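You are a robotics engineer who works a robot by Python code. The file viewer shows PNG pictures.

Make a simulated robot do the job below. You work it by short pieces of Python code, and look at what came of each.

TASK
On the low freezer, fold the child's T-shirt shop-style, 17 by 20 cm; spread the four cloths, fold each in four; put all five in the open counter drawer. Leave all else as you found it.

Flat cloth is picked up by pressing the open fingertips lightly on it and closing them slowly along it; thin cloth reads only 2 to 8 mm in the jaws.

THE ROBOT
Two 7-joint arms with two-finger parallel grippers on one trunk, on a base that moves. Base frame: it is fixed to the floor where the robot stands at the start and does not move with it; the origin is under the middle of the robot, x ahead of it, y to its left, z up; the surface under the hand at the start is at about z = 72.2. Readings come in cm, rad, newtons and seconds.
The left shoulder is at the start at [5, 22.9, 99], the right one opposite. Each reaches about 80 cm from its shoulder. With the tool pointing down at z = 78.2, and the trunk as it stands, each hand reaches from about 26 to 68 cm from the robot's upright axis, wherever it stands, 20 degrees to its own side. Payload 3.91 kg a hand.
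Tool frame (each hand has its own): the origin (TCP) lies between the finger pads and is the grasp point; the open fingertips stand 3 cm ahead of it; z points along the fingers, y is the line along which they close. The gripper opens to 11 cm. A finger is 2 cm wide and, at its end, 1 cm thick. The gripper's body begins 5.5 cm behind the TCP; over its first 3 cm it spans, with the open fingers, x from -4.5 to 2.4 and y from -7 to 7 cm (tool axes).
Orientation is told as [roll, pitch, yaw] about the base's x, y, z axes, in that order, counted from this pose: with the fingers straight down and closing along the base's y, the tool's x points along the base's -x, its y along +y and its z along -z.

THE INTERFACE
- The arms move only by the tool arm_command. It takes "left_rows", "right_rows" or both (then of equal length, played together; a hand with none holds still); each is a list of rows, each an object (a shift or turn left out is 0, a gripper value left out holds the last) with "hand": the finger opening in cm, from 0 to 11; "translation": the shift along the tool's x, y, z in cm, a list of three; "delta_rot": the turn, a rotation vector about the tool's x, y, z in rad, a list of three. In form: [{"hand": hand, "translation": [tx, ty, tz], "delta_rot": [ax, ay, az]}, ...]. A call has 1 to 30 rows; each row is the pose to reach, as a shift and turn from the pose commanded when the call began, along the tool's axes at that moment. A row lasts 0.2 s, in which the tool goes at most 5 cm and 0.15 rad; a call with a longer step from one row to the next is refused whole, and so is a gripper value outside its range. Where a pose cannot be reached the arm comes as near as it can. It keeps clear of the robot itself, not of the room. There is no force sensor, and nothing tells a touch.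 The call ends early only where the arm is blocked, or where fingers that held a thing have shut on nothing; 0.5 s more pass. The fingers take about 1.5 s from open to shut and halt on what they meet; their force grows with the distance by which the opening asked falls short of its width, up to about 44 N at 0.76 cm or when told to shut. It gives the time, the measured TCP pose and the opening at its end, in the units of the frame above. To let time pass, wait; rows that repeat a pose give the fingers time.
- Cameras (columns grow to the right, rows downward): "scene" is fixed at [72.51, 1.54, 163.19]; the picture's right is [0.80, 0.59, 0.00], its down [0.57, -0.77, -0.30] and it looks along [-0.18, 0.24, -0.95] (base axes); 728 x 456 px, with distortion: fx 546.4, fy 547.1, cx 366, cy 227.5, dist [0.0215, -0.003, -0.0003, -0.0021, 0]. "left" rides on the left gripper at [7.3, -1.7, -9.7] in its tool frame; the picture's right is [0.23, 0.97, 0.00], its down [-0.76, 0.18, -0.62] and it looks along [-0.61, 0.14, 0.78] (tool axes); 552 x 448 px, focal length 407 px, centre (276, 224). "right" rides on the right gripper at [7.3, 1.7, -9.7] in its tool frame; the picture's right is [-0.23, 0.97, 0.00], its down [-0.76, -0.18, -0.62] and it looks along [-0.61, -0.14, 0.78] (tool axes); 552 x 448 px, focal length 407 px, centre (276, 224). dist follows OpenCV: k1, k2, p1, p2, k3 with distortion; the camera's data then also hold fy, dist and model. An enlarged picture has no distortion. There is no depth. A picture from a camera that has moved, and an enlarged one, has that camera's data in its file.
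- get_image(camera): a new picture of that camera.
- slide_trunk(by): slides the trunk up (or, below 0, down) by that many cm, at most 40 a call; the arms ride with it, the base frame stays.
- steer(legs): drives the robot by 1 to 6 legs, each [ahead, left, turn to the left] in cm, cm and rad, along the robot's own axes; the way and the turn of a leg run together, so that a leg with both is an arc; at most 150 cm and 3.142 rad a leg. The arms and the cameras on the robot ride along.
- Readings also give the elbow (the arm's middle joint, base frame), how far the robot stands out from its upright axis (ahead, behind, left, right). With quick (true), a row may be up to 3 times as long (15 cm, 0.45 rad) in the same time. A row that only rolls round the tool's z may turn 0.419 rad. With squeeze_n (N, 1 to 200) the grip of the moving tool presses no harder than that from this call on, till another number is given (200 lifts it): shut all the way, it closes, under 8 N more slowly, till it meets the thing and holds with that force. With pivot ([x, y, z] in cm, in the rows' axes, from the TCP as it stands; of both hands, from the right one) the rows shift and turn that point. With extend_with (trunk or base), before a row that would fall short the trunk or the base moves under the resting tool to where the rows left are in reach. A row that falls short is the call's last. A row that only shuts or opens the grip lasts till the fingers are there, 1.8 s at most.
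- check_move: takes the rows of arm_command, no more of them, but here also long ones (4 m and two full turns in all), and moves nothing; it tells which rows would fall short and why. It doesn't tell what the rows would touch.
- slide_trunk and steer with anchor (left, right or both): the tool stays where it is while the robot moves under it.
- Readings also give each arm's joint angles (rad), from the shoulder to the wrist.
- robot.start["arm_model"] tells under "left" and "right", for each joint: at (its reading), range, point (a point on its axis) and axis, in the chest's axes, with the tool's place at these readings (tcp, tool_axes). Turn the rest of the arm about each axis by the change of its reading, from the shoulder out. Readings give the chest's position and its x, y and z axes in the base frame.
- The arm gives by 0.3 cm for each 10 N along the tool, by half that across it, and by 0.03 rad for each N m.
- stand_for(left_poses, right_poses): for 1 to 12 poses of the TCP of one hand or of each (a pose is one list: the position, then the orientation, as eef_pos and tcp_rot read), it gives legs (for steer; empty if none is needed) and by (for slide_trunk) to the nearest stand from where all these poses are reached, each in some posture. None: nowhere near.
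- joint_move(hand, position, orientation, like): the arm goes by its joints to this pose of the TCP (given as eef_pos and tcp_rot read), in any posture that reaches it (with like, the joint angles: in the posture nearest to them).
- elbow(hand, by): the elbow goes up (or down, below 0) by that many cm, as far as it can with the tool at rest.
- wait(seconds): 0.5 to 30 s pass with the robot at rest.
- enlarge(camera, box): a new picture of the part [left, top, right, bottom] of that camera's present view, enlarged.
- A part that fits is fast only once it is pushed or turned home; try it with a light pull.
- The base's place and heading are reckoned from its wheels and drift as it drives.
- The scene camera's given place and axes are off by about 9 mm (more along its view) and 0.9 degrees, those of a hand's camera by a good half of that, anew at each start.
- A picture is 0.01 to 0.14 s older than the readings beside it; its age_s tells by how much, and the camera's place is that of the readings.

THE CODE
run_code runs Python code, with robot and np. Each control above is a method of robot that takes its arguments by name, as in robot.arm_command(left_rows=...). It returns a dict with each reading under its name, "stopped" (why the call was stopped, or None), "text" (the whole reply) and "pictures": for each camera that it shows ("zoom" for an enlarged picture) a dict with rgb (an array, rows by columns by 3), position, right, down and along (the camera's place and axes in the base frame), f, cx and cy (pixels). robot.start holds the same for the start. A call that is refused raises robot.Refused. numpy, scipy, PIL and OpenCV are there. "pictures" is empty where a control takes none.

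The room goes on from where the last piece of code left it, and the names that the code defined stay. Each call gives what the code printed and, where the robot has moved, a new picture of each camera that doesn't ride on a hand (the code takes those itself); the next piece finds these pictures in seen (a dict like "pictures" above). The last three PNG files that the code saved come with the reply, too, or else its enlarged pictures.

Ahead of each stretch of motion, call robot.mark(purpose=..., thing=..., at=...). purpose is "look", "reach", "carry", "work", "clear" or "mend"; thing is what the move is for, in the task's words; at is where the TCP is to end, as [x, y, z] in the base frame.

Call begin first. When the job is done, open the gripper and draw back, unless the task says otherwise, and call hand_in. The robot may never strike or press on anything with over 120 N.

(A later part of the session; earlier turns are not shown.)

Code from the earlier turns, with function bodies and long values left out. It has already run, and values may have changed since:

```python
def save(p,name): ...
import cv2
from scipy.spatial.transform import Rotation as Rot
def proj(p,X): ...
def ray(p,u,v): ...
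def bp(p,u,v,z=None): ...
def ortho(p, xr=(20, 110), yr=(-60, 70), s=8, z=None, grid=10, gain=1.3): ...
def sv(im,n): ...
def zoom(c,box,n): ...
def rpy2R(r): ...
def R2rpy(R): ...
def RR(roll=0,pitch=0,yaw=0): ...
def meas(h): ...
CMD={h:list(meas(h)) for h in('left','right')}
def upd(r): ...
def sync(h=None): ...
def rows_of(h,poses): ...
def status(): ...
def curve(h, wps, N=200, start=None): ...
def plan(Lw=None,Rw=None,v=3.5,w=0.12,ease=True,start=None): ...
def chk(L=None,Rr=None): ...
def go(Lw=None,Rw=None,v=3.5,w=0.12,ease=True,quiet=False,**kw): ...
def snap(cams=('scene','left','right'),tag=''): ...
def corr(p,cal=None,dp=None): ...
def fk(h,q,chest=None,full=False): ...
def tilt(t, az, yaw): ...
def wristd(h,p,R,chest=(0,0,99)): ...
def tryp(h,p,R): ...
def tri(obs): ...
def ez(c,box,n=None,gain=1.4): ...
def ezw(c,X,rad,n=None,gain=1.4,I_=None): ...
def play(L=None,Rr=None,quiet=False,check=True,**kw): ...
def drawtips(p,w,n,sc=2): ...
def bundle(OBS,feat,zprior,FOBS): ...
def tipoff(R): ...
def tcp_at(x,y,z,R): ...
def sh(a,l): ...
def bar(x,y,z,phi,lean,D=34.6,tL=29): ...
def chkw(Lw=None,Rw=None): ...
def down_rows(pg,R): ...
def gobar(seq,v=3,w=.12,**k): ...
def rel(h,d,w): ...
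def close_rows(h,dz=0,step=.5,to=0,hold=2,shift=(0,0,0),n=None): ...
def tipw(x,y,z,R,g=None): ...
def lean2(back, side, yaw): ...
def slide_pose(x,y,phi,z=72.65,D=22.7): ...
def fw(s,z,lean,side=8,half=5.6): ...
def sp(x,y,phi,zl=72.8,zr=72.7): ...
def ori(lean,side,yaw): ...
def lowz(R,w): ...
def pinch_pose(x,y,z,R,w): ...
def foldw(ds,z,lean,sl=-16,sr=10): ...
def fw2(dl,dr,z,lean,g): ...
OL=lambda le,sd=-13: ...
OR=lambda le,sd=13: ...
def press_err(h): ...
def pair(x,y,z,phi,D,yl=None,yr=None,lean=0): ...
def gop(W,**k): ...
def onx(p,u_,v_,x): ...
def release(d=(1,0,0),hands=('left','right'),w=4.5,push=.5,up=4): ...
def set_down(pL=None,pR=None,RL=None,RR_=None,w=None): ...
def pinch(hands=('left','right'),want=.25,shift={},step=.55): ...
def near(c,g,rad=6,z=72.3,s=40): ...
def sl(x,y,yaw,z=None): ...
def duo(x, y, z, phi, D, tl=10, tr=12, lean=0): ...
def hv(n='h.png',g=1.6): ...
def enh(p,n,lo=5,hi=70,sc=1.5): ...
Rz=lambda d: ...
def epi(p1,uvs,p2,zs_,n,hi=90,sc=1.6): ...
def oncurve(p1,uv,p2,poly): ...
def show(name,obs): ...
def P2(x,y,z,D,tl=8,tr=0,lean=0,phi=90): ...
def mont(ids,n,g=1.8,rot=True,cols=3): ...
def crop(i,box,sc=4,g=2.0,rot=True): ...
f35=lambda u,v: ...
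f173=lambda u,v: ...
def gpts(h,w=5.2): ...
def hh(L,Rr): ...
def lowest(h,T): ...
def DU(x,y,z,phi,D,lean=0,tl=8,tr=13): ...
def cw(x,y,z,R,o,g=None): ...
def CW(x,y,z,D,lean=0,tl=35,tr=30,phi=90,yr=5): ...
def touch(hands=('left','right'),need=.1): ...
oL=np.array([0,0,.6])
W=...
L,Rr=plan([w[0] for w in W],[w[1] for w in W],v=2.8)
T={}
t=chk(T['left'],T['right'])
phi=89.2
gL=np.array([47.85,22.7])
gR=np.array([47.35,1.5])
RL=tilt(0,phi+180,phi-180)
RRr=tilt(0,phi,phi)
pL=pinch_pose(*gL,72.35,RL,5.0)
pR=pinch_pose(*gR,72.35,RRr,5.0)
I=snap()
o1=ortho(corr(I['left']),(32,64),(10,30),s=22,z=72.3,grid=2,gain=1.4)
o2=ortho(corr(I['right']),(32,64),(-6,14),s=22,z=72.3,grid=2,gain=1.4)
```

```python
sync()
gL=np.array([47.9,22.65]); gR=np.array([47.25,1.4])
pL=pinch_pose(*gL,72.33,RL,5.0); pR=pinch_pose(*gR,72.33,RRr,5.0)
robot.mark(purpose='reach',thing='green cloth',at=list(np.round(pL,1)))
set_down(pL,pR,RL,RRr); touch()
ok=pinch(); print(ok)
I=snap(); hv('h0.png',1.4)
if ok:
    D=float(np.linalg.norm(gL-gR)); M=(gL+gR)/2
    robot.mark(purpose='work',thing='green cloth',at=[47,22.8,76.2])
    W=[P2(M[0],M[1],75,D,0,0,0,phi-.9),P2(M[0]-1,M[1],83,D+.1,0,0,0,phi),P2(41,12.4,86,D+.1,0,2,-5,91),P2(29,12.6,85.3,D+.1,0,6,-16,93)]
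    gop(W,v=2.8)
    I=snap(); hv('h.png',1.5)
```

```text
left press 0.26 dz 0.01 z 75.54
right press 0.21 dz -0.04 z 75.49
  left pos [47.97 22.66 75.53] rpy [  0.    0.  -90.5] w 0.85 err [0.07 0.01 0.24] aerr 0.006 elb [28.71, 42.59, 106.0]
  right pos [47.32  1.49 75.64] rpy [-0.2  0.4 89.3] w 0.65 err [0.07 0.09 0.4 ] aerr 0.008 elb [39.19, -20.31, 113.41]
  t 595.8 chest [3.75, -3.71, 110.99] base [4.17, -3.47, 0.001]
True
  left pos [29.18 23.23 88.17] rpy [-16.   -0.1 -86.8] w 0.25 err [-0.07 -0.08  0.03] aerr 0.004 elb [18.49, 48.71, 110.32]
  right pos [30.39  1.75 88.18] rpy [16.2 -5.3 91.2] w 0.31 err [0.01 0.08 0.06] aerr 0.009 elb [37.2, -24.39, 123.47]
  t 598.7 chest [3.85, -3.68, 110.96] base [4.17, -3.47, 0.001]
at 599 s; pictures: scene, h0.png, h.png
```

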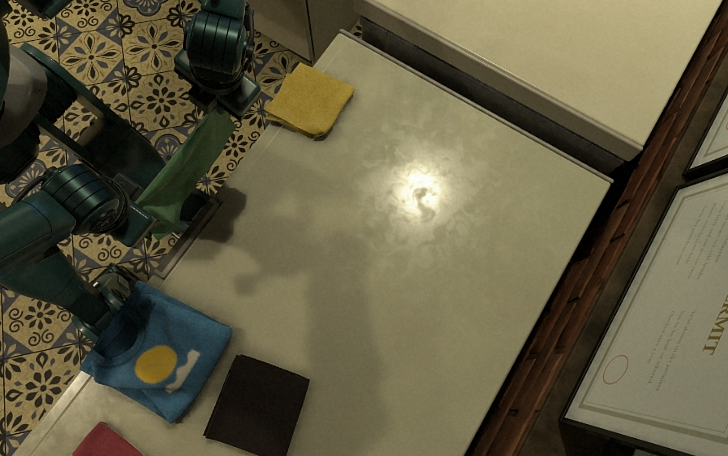

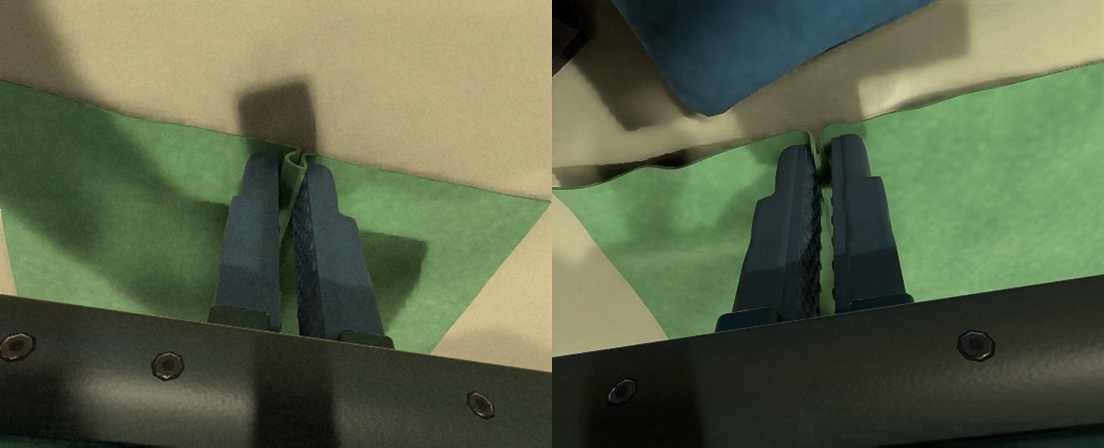

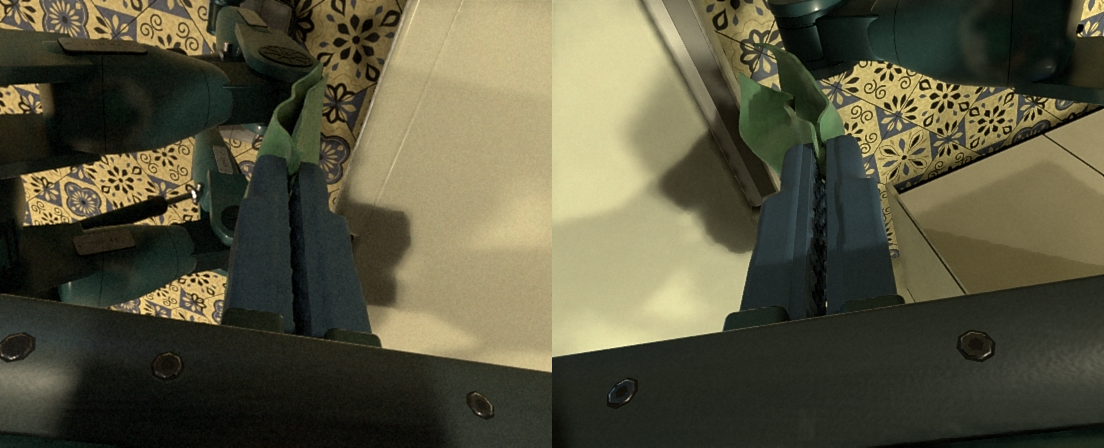

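```python
W2=[P2(27.3,12.6,83.5,D+.1,0,7,-19,93),P2(27.6,12.6,79,D+.1,0,8,-20,93),P2(35,12.5,76,D+.1,0,8,-20,92),P2(41.5,12.3,74.5,D+.1,0,8,-22,91),P2(45.8,12.2,73.4,D+.1,0,8,-22,91)]
gop(W2,v=2.5)
I=snap(); hv('h.png',1.4)
sv(ortho(corr(I['scene']),(28,56),(-6,32),s=22,z=72.5,grid=2,gain=1.5),'o.png')
```

```text
left pos [46.71 22.77 76.16] rpy [-21.9  -0.3 -88.8] w 0.25 err [-0.01 -0.13  0.02] aerr 0.006 elb [31.7, 39.52, 105.7]
  right pos [46.97  1.23 76.2 ] rpy [22.4 -7.4 88. ] w 0.32 err [-0.12  0.1   0.09] aerr 0.004 elb [39.61, -22.59, 108.89]
  t 602.6 chest [3.79, -3.69, 111.06] base [4.16, -3.47, 0.001]
at 603 s; pictures: scene, h.png, o.png
```

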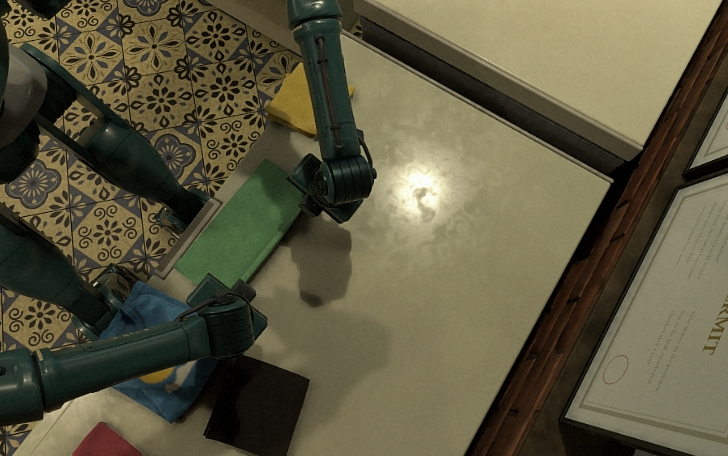

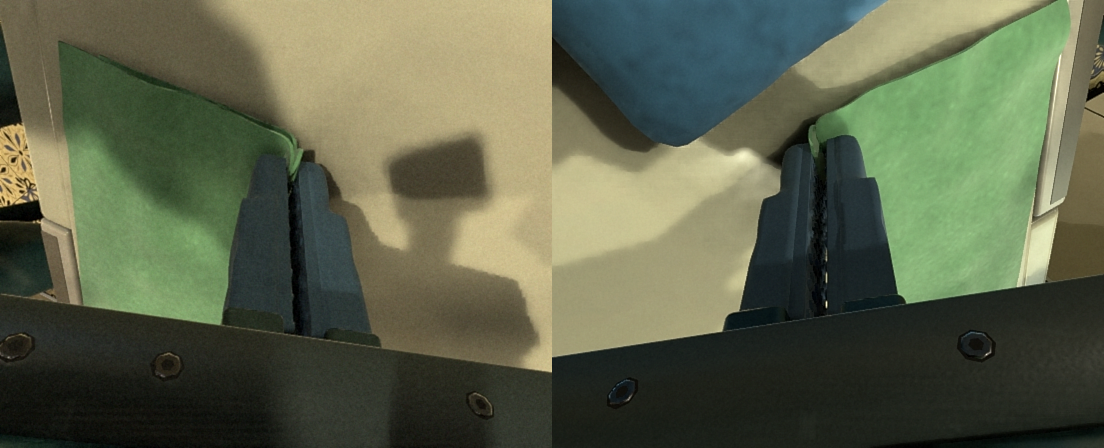

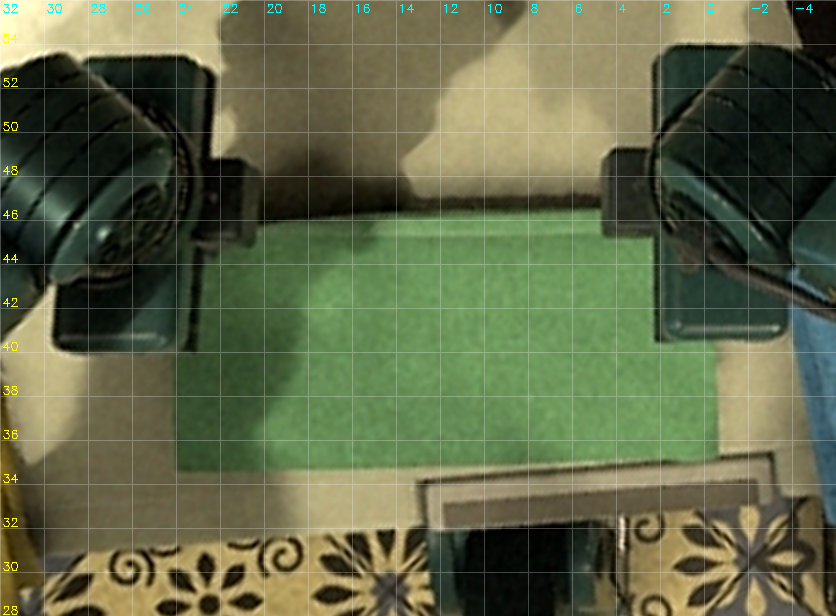

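```python
robot.mark(purpose='clear',thing='green cloth',at=[50.7,22.8,81.5])
T=release((1,0,0),w=4.2,push=1.1,up=5)
for h in T: T[h]=[rel(h,[.8,0,0],None)]+[(p+[.8,0,.3 if i>0 else 0],R,g) for i,(p,R,g) in enumerate(T[h])]
play(T['left'],T['right'])
I=snap(); hv('h.png',1.4)
sv(ortho(corr(I['scene']),(28,56),(-6,32),s=22,z=72.5,grid=2,gain=1.5),'o.png')
```

```text
left pos [50.96 22.97 81.39] rpy [-22.2   0.1 -88.8] w 4.18 err [ 0.02  0.07 -0.05] aerr 0.006 elb [33.3, 37.9, 107.3]
  right pos [51.34  1.16 81.37] rpy [22.5 -7.2 88. ] w 4.25 err [ 0.03  0.03 -0.04] aerr 0.007 elb [39.5, -21.51, 110.32]
  t 604.4 chest [3.87, -3.69, 111.05] base [4.16, -3.47, 0.001]
at 604 s; pictures: scene, h.png, o.png
```

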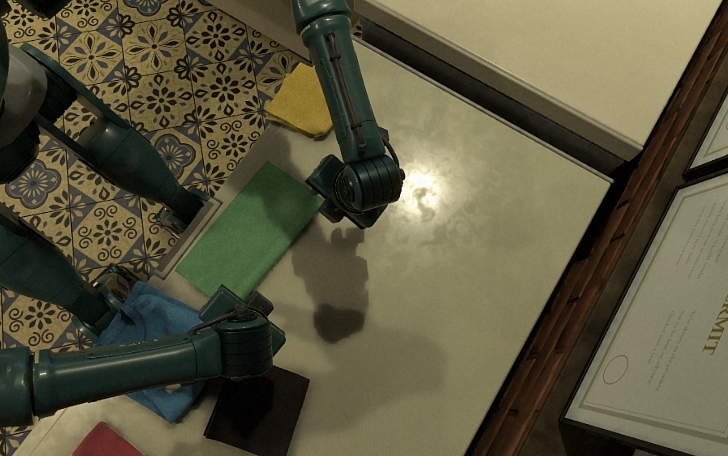

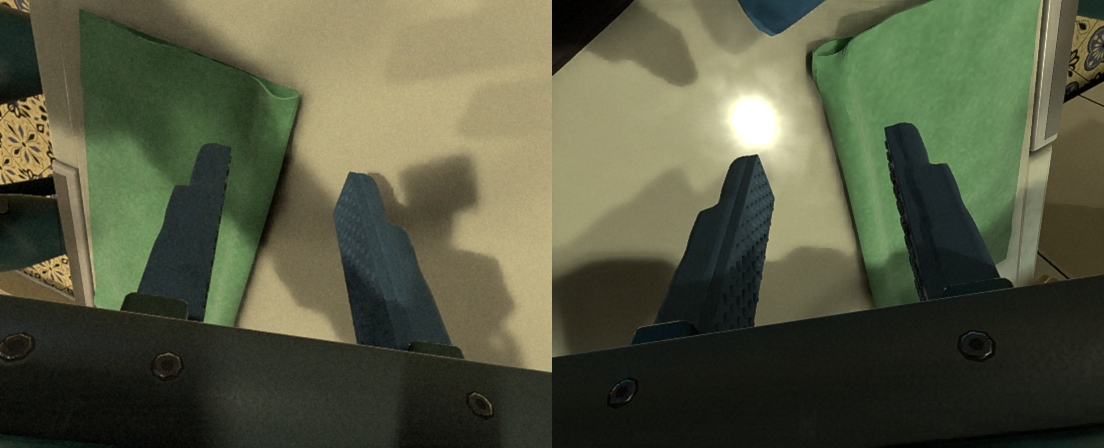

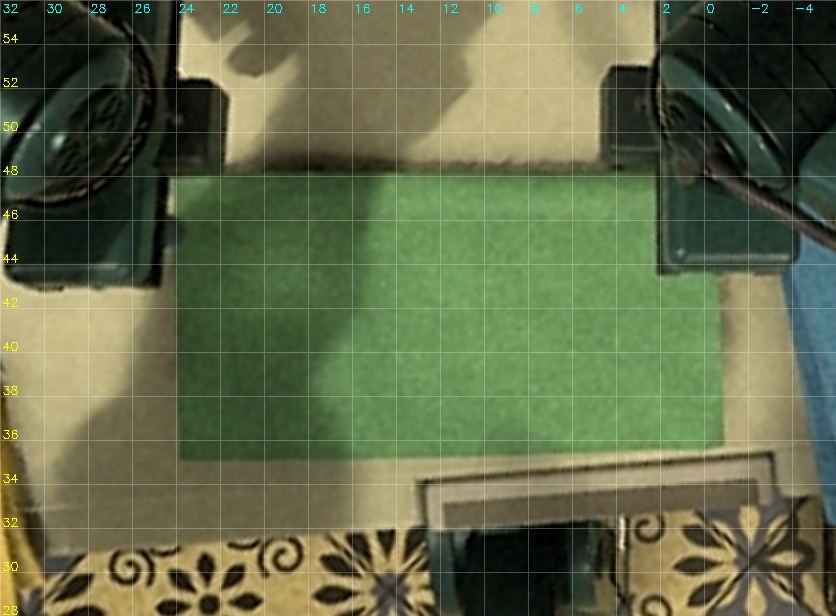

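```python
gL=np.array([36.8,11.45]); gR=np.array([45.9,12.1])
RL=tilt(15,1.2,1.2); RRr=tilt(6,181.2,181.2)
pL=pinch_pose(*gL,72.35,RL,5.0); pR=pinch_pose(*gR,72.35,RRr,5.0)
Lw=[(np.array([41,20,81.5]),tilt(6,-45,-45),4.7),(pL+[0,0,3],RL,5.0)]
Rw=[(np.array([49.5,5,81.5]),RR(10,0,135),4.7),(pR+[0,0,3],RRr,5.0)]
L,Rr=plan(Lw,Rw,v=3,w=.13); t=chk(L,Rr); print(t,len(L),hh(L,Rr).min(),lowest('left',L).min(),lowest('right',Rr).min())
if 'every row' in t and hh(L,Rr).min()>2:
    robot.mark(purpose='reach',thing='green cloth',at=list(np.round(pL,1)))
    play(L,Rr)
    I=snap(); hv('h.png',1.4)
    o1=ortho(corr(I['left']),(32,54),(-4,28),s=20,z=72.5,grid=2,gain=1.4); o2=ortho(corr(I['right']),(32,54),(-4,28),s=20,z=72.5,grid=2,gain=1.4)
    sv(np.hstack([o1,o2]),'o.png')
```

```text
every row is in reach 15 3.4 75.3 75.3
  left pos [36.07 11.45 78.45] rpy [  0.  -14.7   1.5] w 5.08 err [0.03 0.02 0.  ] aerr 0.007 elb [29.6, 40.8, 102.58]
  right pos [46.18 12.1  78.24] rpy [   0.    -6.1 -178.7] w 4.84 err [-0.03 -0.01 -0.14] aerr 0.002 elb [36.9, -13.7, 107.39]
  t 607.9 chest [3.85, -3.69, 111.01] base [4.17, -3.47, 0.001]
at 608 s; pictures: scene, h.png, o.png
```

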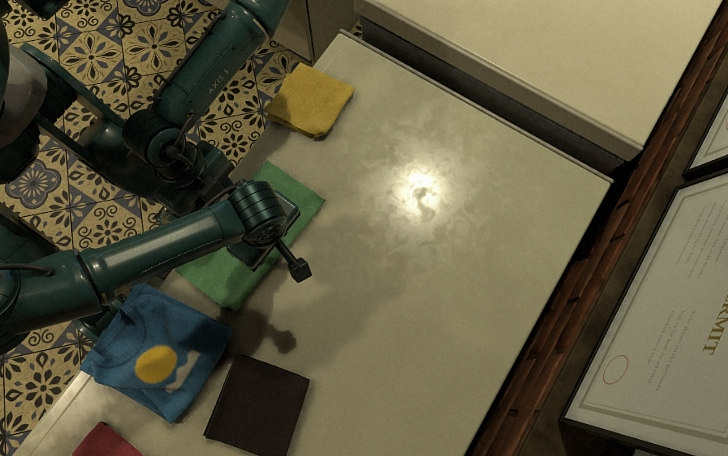

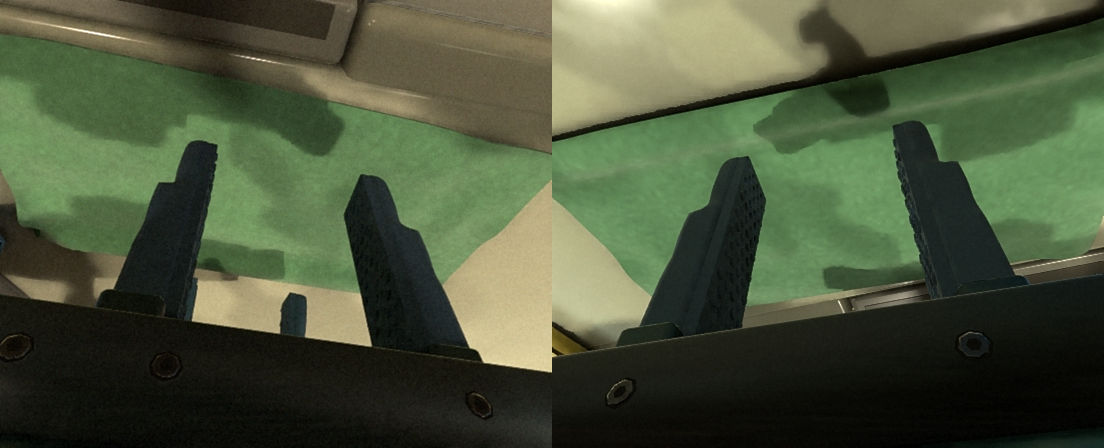

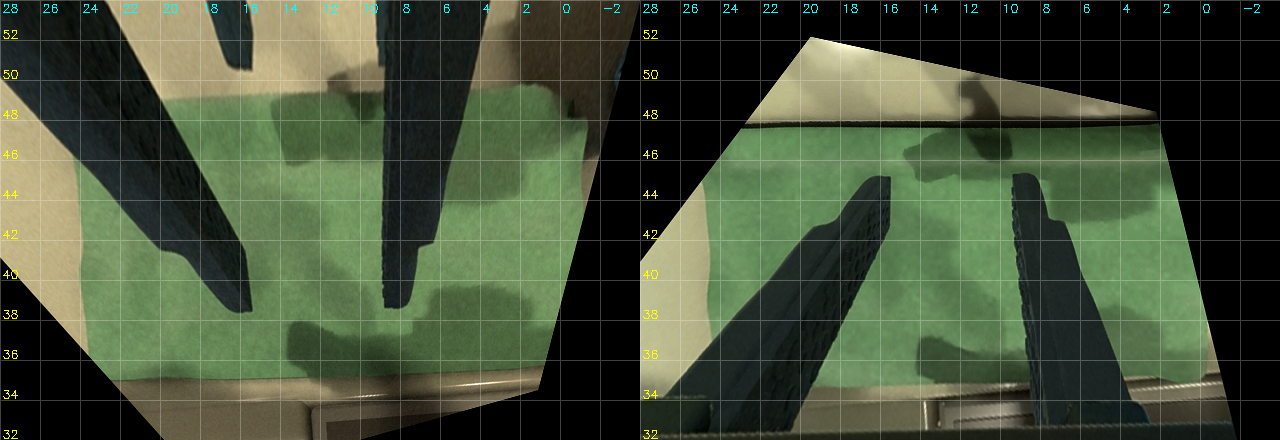

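```python
sync()
gL=np.array([36.75,11.4]); gR=np.array([45.85,12.25])
pL=pinch_pose(*gL,72.38,RL,5.0); pR=pinch_pose(*gR,72.38,RRr,5.0)
robot.mark(purpose='reach',thing='green cloth',at=list(np.round(pL,1)))
set_down(pL,pR,RL,RRr); touch()
ok=pinch(want=.22); print(ok)
I=snap(); hv('h.png',1.4)
```

```text
left press 0.15 dz -0.07 z 75.63
right press 0.22 dz -0.00 z 75.63
  left pos [35.98 11.32 75.63] rpy [  0.2 -15.3   1.2] w 0.86 err [-0.01 -0.06  0.22] aerr 0.007 elb [29.61, 40.3, 101.29]
  right pos [46.16 12.31 75.66] rpy [   0.2   -6.3 -179.1] w 0.38 err [0.   0.05 0.25] aerr 0.008 elb [36.11, -12.8, 105.49]
  t 623.8 chest [3.79, -3.7, 110.97] base [4.17, -3.47, 0.001]
True
at 624 s; pictures: scene, h.png
```

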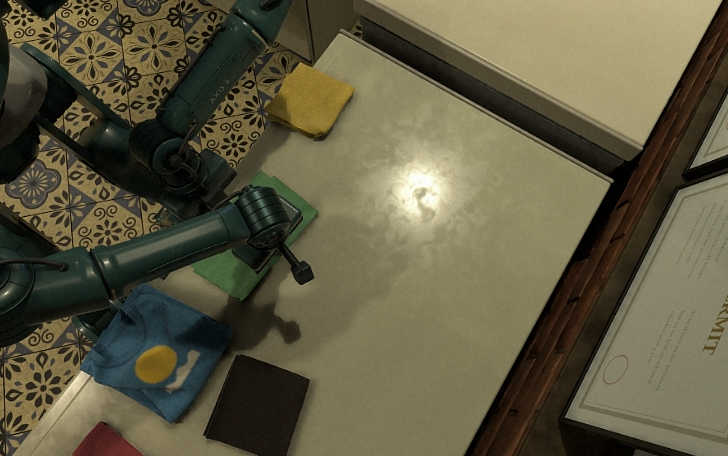

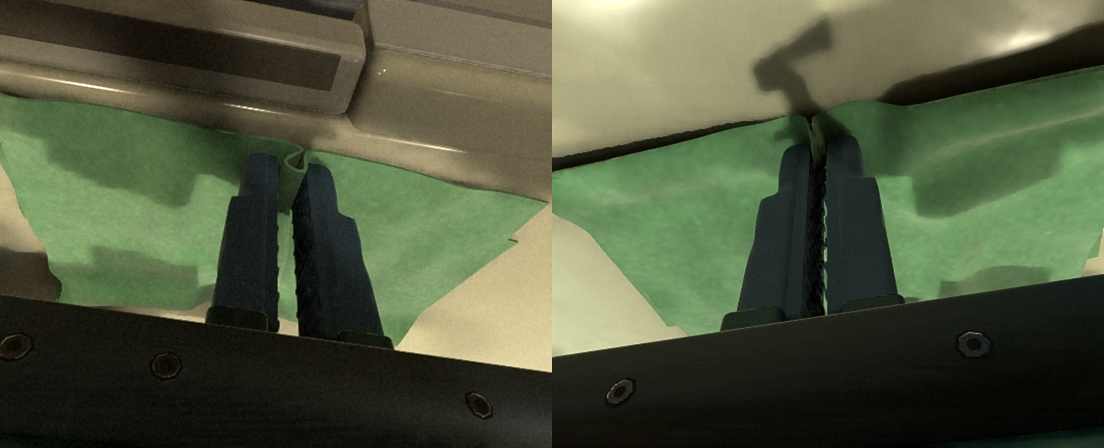

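```python
a=ez('left',[230,120,360,220],None); enh(a,'l.png',hi=90,sc=1.8)
a2=ez('left',[420,150,552,330],None); enh(a2,'l2.png',hi=130,sc=1.5)
b=ez('scene',[175,160,330,310],None); enh(b,'s.png',hi=130,sc=1.8)
```

```text
at 624 s; pictures: l.png, l2.png, s.png
```

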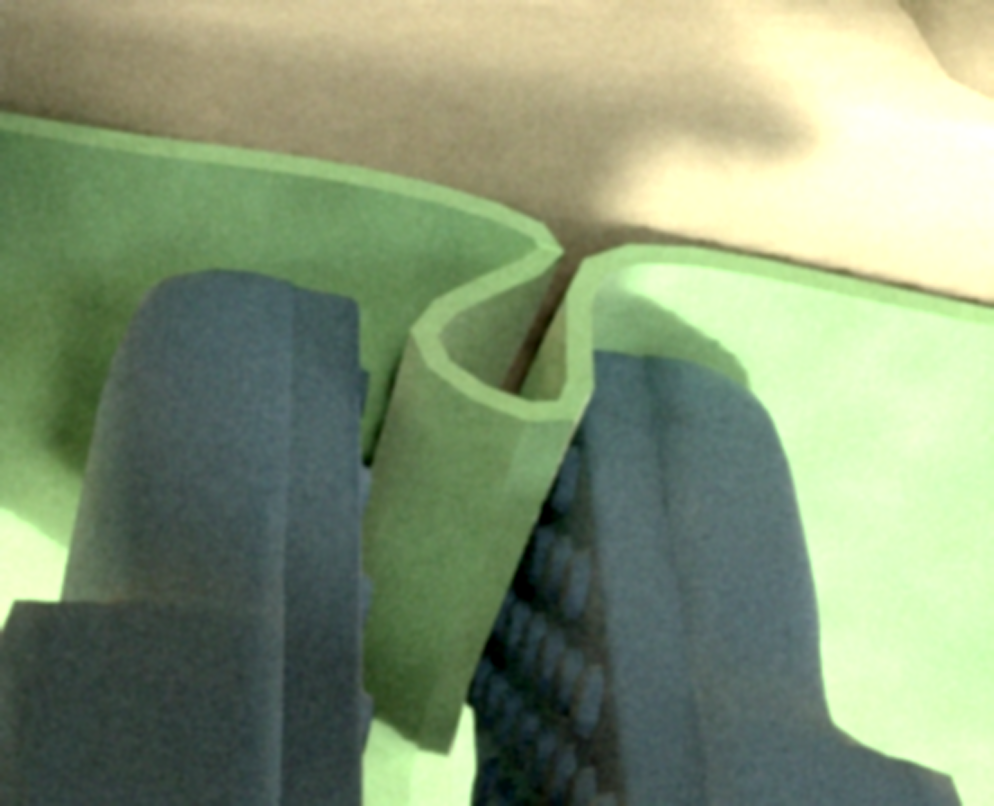

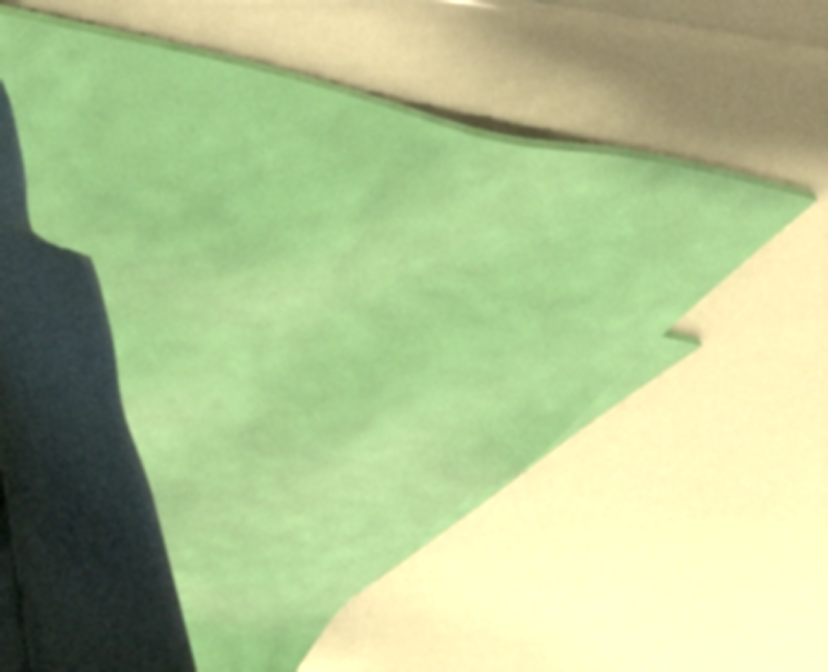

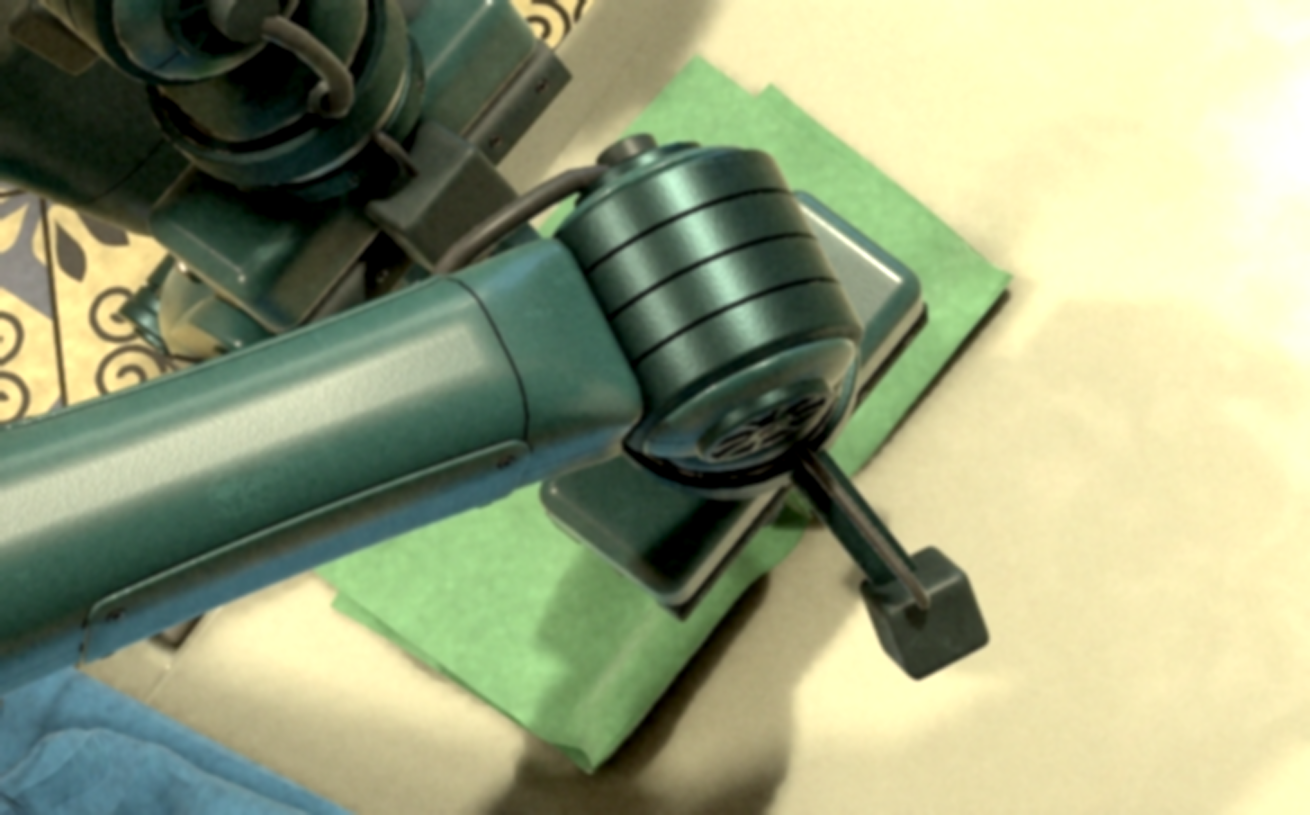

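```python
pl,Rl=meas('left'); pr,Rr_=meas('right'); tl_=pl+2.95*Rl[:,2]; tr_=pr+2.95*Rr_[:,2]; M=(tl_+tr_)/2; v_=tl_-tr_; ph=np.degrees(np.arctan2(v_[1],v_[0]))%360; Dd=np.linalg.norm(v_[:2]); print(M,ph,Dd)
W=[DU(M[0],M[1],75,ph-1.5,Dd,0,15,6),DU(M[0]+1,M[1],83,180,Dd,0,14,8),DU(43,14,85.5,135,Dd-.15,-4,10,12),DU(36,18.5,85.5,100,Dd-.25,-14,9,13),DU(28,20.3,84.5,94,Dd-.25,-21,9,13)]
L,Rr=plan([w[0] for w in W],[w[1] for w in W],v=2.8,w=.115); t=chk(L,Rr); print(t,len(L),hh(L,Rr).min())
if 'every row' in t and hh(L,Rr).min()>2:
    robot.mark(purpose='work',thing='green cloth',at=[39.7,25.3,76.3])
    play(L,Rr)
    I=snap(); hv('h.png',1.5)
    a=ez('left',[230,20,410,200],None); enh(a,'l.png',hi=120,sc=1.4)
    c=ez('right',[160,0,340,180],None); enh(c,'r.png',hi=120,sc=1.4)
```

```text
[41.29713959 11.82064647 72.75620191] 185.94271838800938 9.127533005381686
every row is in reach 21 2.3
  left pos [28.65 25.24 87.25] rpy [-20.8  -8.4 -82.9] w 0.83 err [-0.05 -0.02  0.03] aerr 0.008 elb [14.22, 49.81, 109.7]
  right pos [29.37 15.42 87.19] rpy [ 21.9 -11.9  89.1] w 0.34 err [-0.01  0.14  0.01] aerr 0.008 elb [37.61, -16.0, 116.1]
  t 628.5 chest [3.86, -3.69, 110.97] base [4.17, -3.47, 0.001]
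at 629 s; pictures: scene, h.png, l.png, r.png
```

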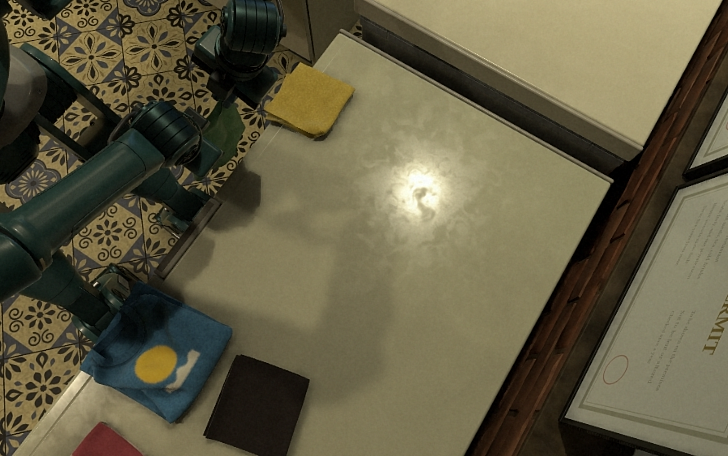

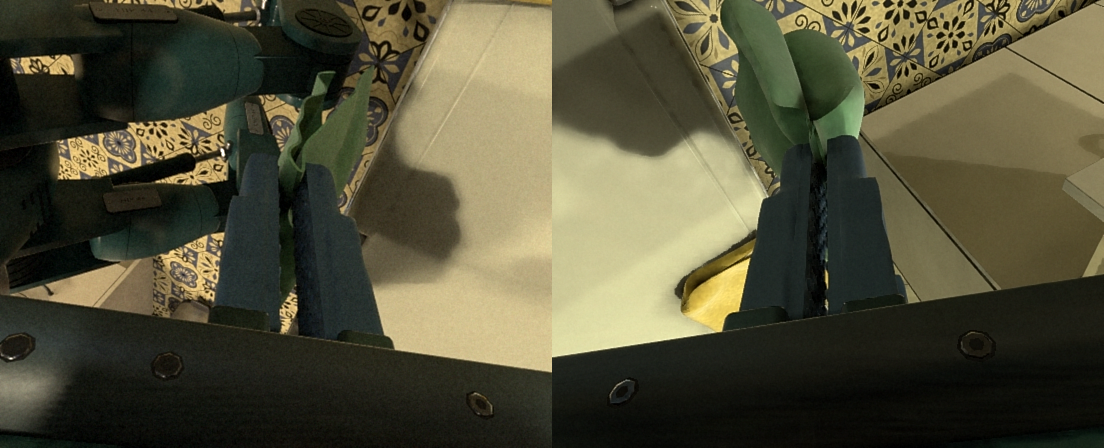

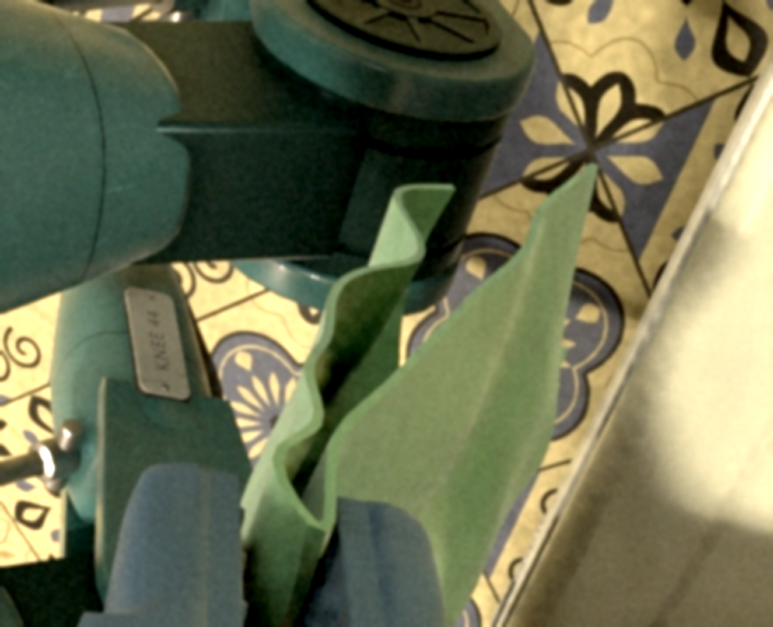

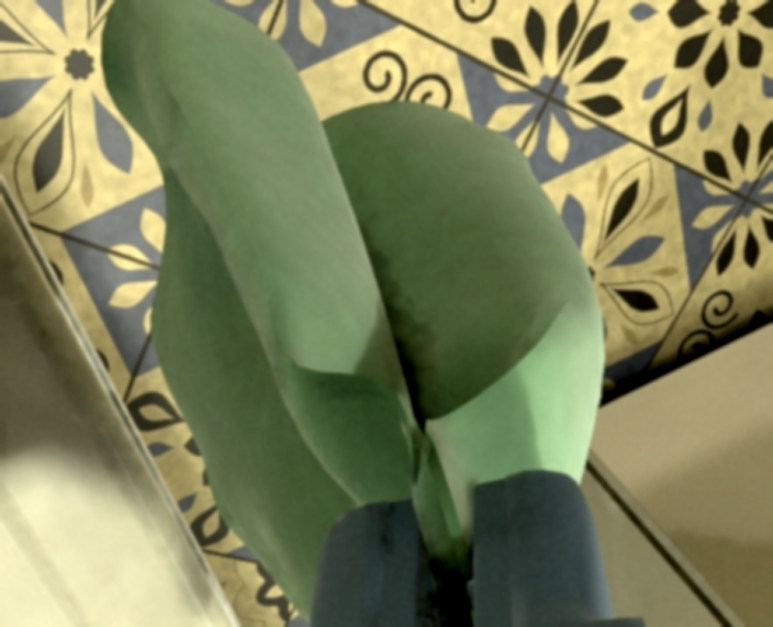

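```python
Dk=Dd-.25
W3=[DU(27.2,20.3,79,94,Dk,-23,9,13),DU(33.5,20.4,76,94,Dk,-23,9,13),DU(39.2,20.6,73.7,94,Dk,-21,9,15)]
L,Rr=plan([w[0] for w in W3],[w[1] for w in W3],v=2.0); print(chk(L,Rr))
play(L,Rr)
I=snap(); hv('h.png',1.4)
sv(ortho(corr(I['scene']),(24,50),(6,34),s=26,z=72.9,grid=2,gain=1.5),'o.png')
```

```text
every row is in reach
  left pos [39.92 25.5  76.43] rpy [-21.3  -8.4 -82.9] w 0.83 err [ 0.02 -0.06  0.01] aerr 0.003 elb [24.3, 45.6, 105.59]
  right pos [40.65 15.51 76.39] rpy [ 22.  -13.9  88.4] w 0.34 err [0.07 0.03 0.03] aerr 0.006 elb [36.8, -14.11, 105.8]
  t 631.4 chest [3.86, -3.69, 110.9] base [4.17, -3.47, 0.001]
at 631 s; pictures: scene, h.png, o.png
```

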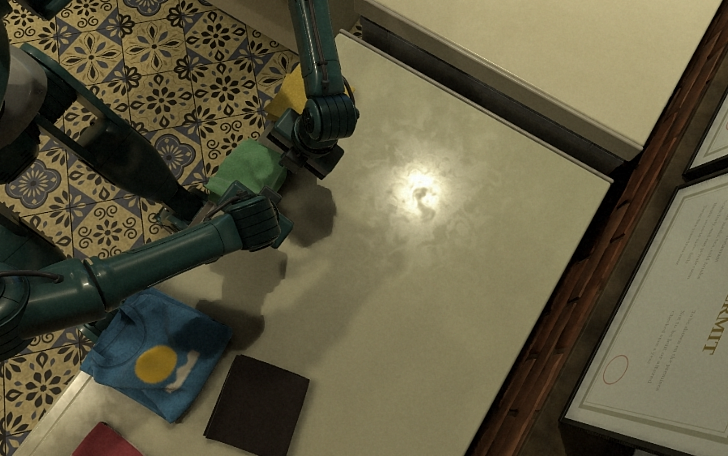

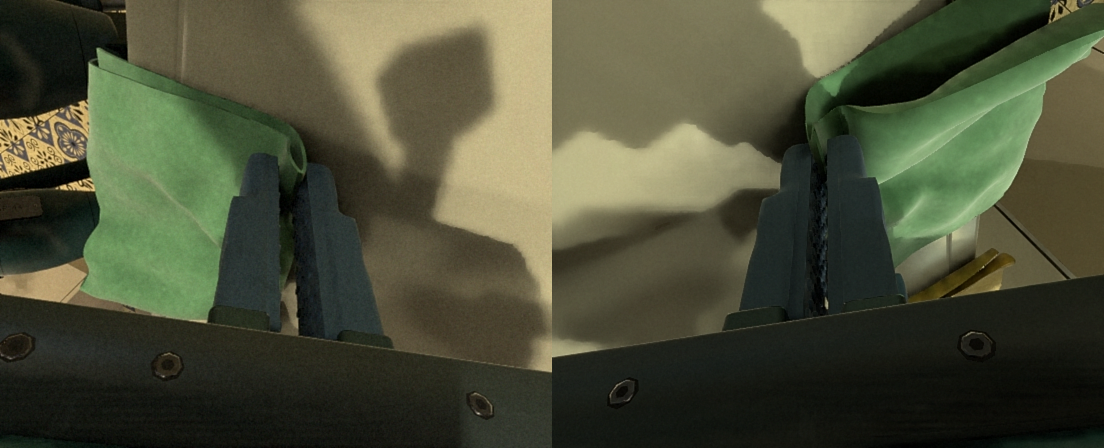

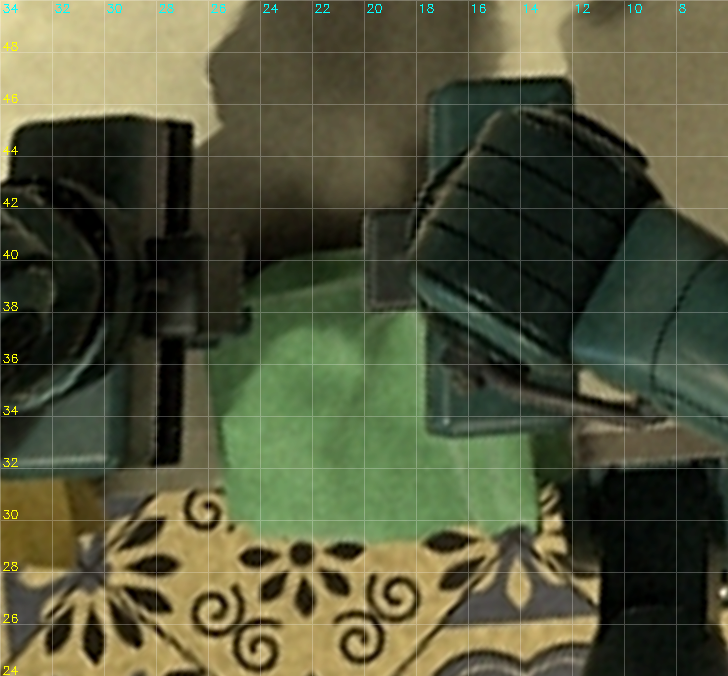

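```python
robot.mark(purpose='clear',thing='green cloth',at=[42.5,25.6,81])
T={}
for h in ('left','right'):
    p,R=CMD[h]; T[h]=[]
    for i,(dx,dz,w) in enumerate(((.5,.1,1.5),(1.2,.2,2.5),(1.9,.4,3.2),(2.4,.9,3.4),(2.7,2.4,3.5),(2.9,5,3.6))):
        Rk=Rot.from_rotvec([np.radians(1.0*(i+1)) if h=='right' else 0,-np.radians(1.0*(i+1)),0]).as_matrix()@R
        T[h].append((p+2.95*R[:,2]-2.95*Rk[:,2]+[dx,0,dz],Rk,w))
print(chk(T['left'],T['right']),lowest('left',T['left']),lowest('right',T['right']))
play(T['left'],T['right'])
I=snap(); hv('h.png',1.4)
b=ez('scene',[190,125,310,225],None); enh(b,'s.png',hi=150,sc=1.6)
```

```text
every row is in reach [73.  73.  73.1 73.6 75.1 77.8] [72.9 72.8 73.  73.5 75.  77.6]
  left pos [42.52 25.52 81.53] rpy [-15.   -9.1 -83.7] w 3.55 err [ 0.01 -0.04  0.02] aerr 0.003 elb [23.8, 46.21, 107.7]
  right pos [43.24 15.24 81.43] rpy [ 15.5 -20.   90.2] w 3.44 err [0.04 0.04 0.06] aerr 0.003 elb [38.4, -17.1, 109.7]
  t 633.1 chest [3.86, -3.69, 110.91] base [4.17, -3.47, 0.001]
at 633 s; pictures: scene, h.png, s.png
```

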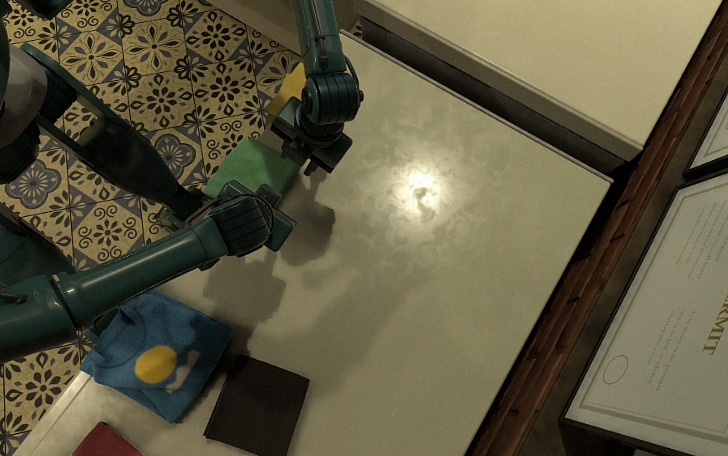

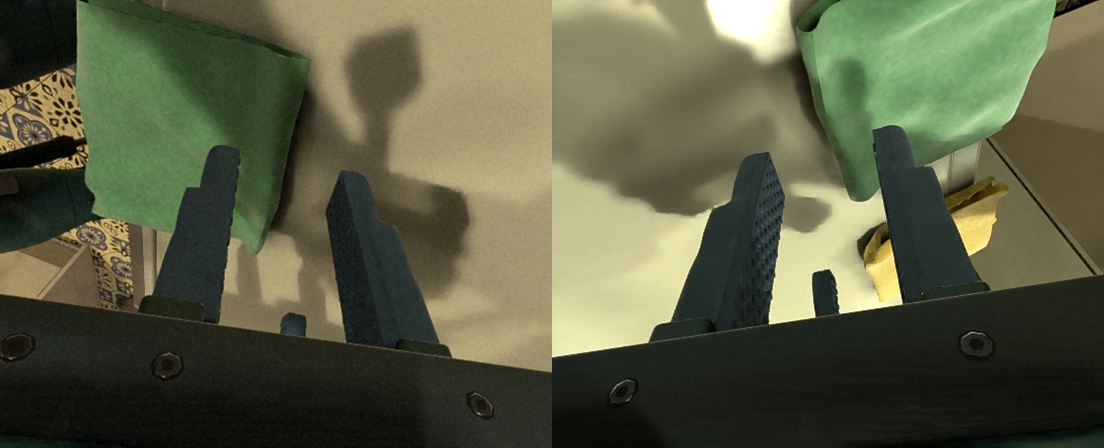

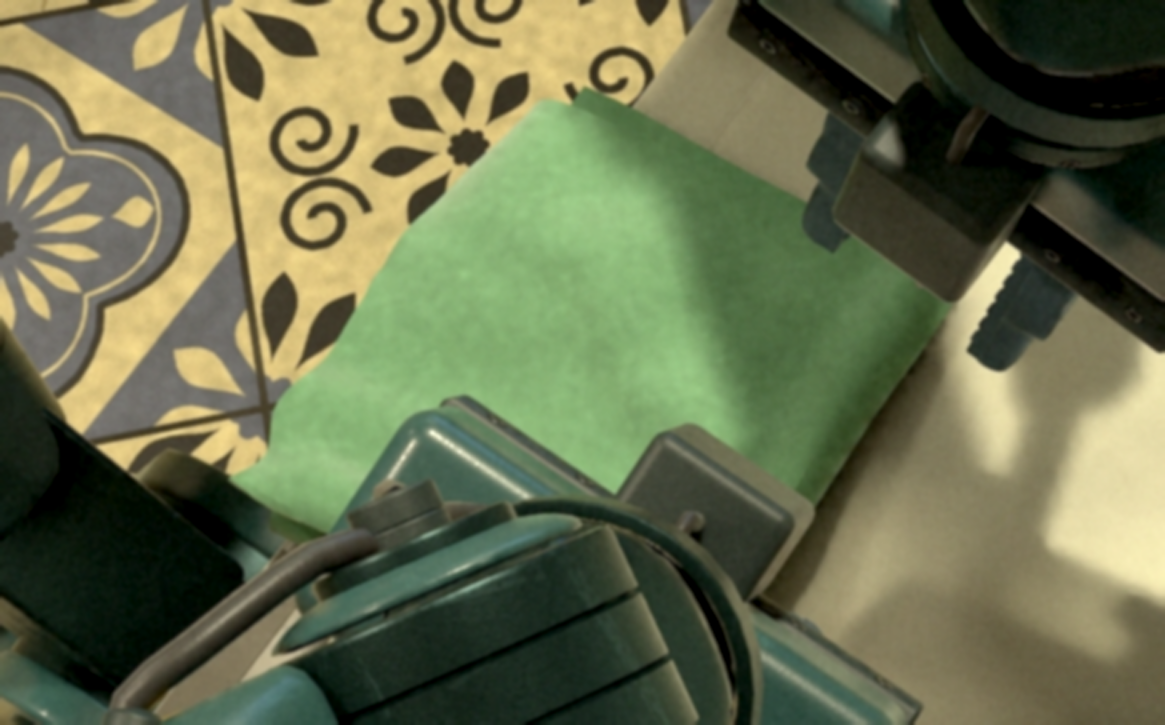

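```python
print(LAST['text'][:1800])
Lw=[(np.array([43,29,94]),tilt(8,-110,-120),3.6),(np.array([40,36,108]),tilt(12,170,-195),3.6)]
Rw=[tipw(42,8,86,tilt(18,85,90),3.6),tipw(40,2,90,tilt(15,80,90),3.6)]
L,Rr=plan(Lw,Rw,v=3.5,w=.13); t=chk(L,Rr); print(t,len(L))
```

```text
time: 633.1
left_eef_pos: [42.52, 25.52, 81.53]
left_tcp_rot: [-0.262, -0.159, -1.461]
left_gripper_width: 3.55
left_joint angles: [1.372, 1.119, -1.681, 1.801, 1.717, -1.388, -0.841]
left_elbow: [23.8, 46.21, 107.7]
right_eef_pos: [43.24, 15.24, 81.43]
right_tcp_rot: [0.27, -0.349, 1.574]
right_gripper_width: 3.44
right_joint angles: [1.56, -0.251, -2.018, 1.068, -0.915, 0.97, 2.585]
right_elbow: [38.4, -17.1, 109.7]
left joints allow a turn about the tool's z of: [2.094, -3.84]
right joints allow a turn about the tool's z of: [0.698, -5.585]
trunk travel left (down, up): [-33.0, 17.3]
robot x, y, heading: [4.17, -3.47, 0.001]
stands out: [50.0, 30.0, 56.0, 30.0]
chest position: [3.86, -3.69, 110.91]
chest axes: [[1.0, 0.0001, -0.0001], [-0.0001, 1.0, 0.0], [0.0001, 0.0, 1.0]]
every row is in reach 17
at 633 s; pictures: scene
```

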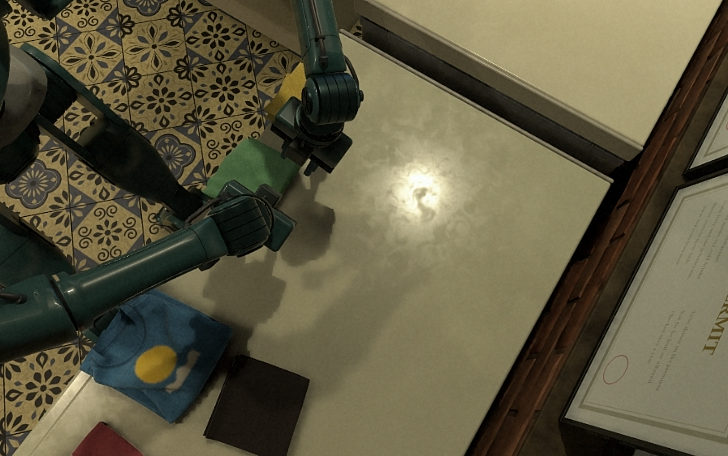

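```python
robot.mark(purpose='look',thing='drawer',at=[40,36,108])
play(L,Rr)
I=snap(); K1=corr(I['left'])
def up(p,n,g=1.7,sc=2): sv(cv2.resize(np.clip(p['rgb'][::-1,::-1]*float(g),0,255).astype(np.uint8),None,fx=sc,fy=sc,interpolation=cv2.INTER_CUBIC),n)
up(I['left'],'l.png')
sv(ortho(corr(I['scene']),(22,74),(-26,50),s=16,z=73,grid=2,gain=1.5),'o.png')
```

```text
left pos [ 39.96  35.95 108.01] rpy [  1.2 -11.8 164.6] w 3.55 err [-0.04 -0.05  0.01] aerr 0.006 elb [17.7, 48.0, 118.68]
  right pos [39.87  1.36 92.94] rpy [ -2.6 -14.5  90.3] w 3.44 err [0.   0.11 0.09] aerr 0.005 elb [34.0, -27.01, 129.2]
  t 637.0 chest [3.82, -3.69, 110.97] base [4.17, -3.47, 0.001]
at 637 s; pictures: scene, l.png, o.png
```

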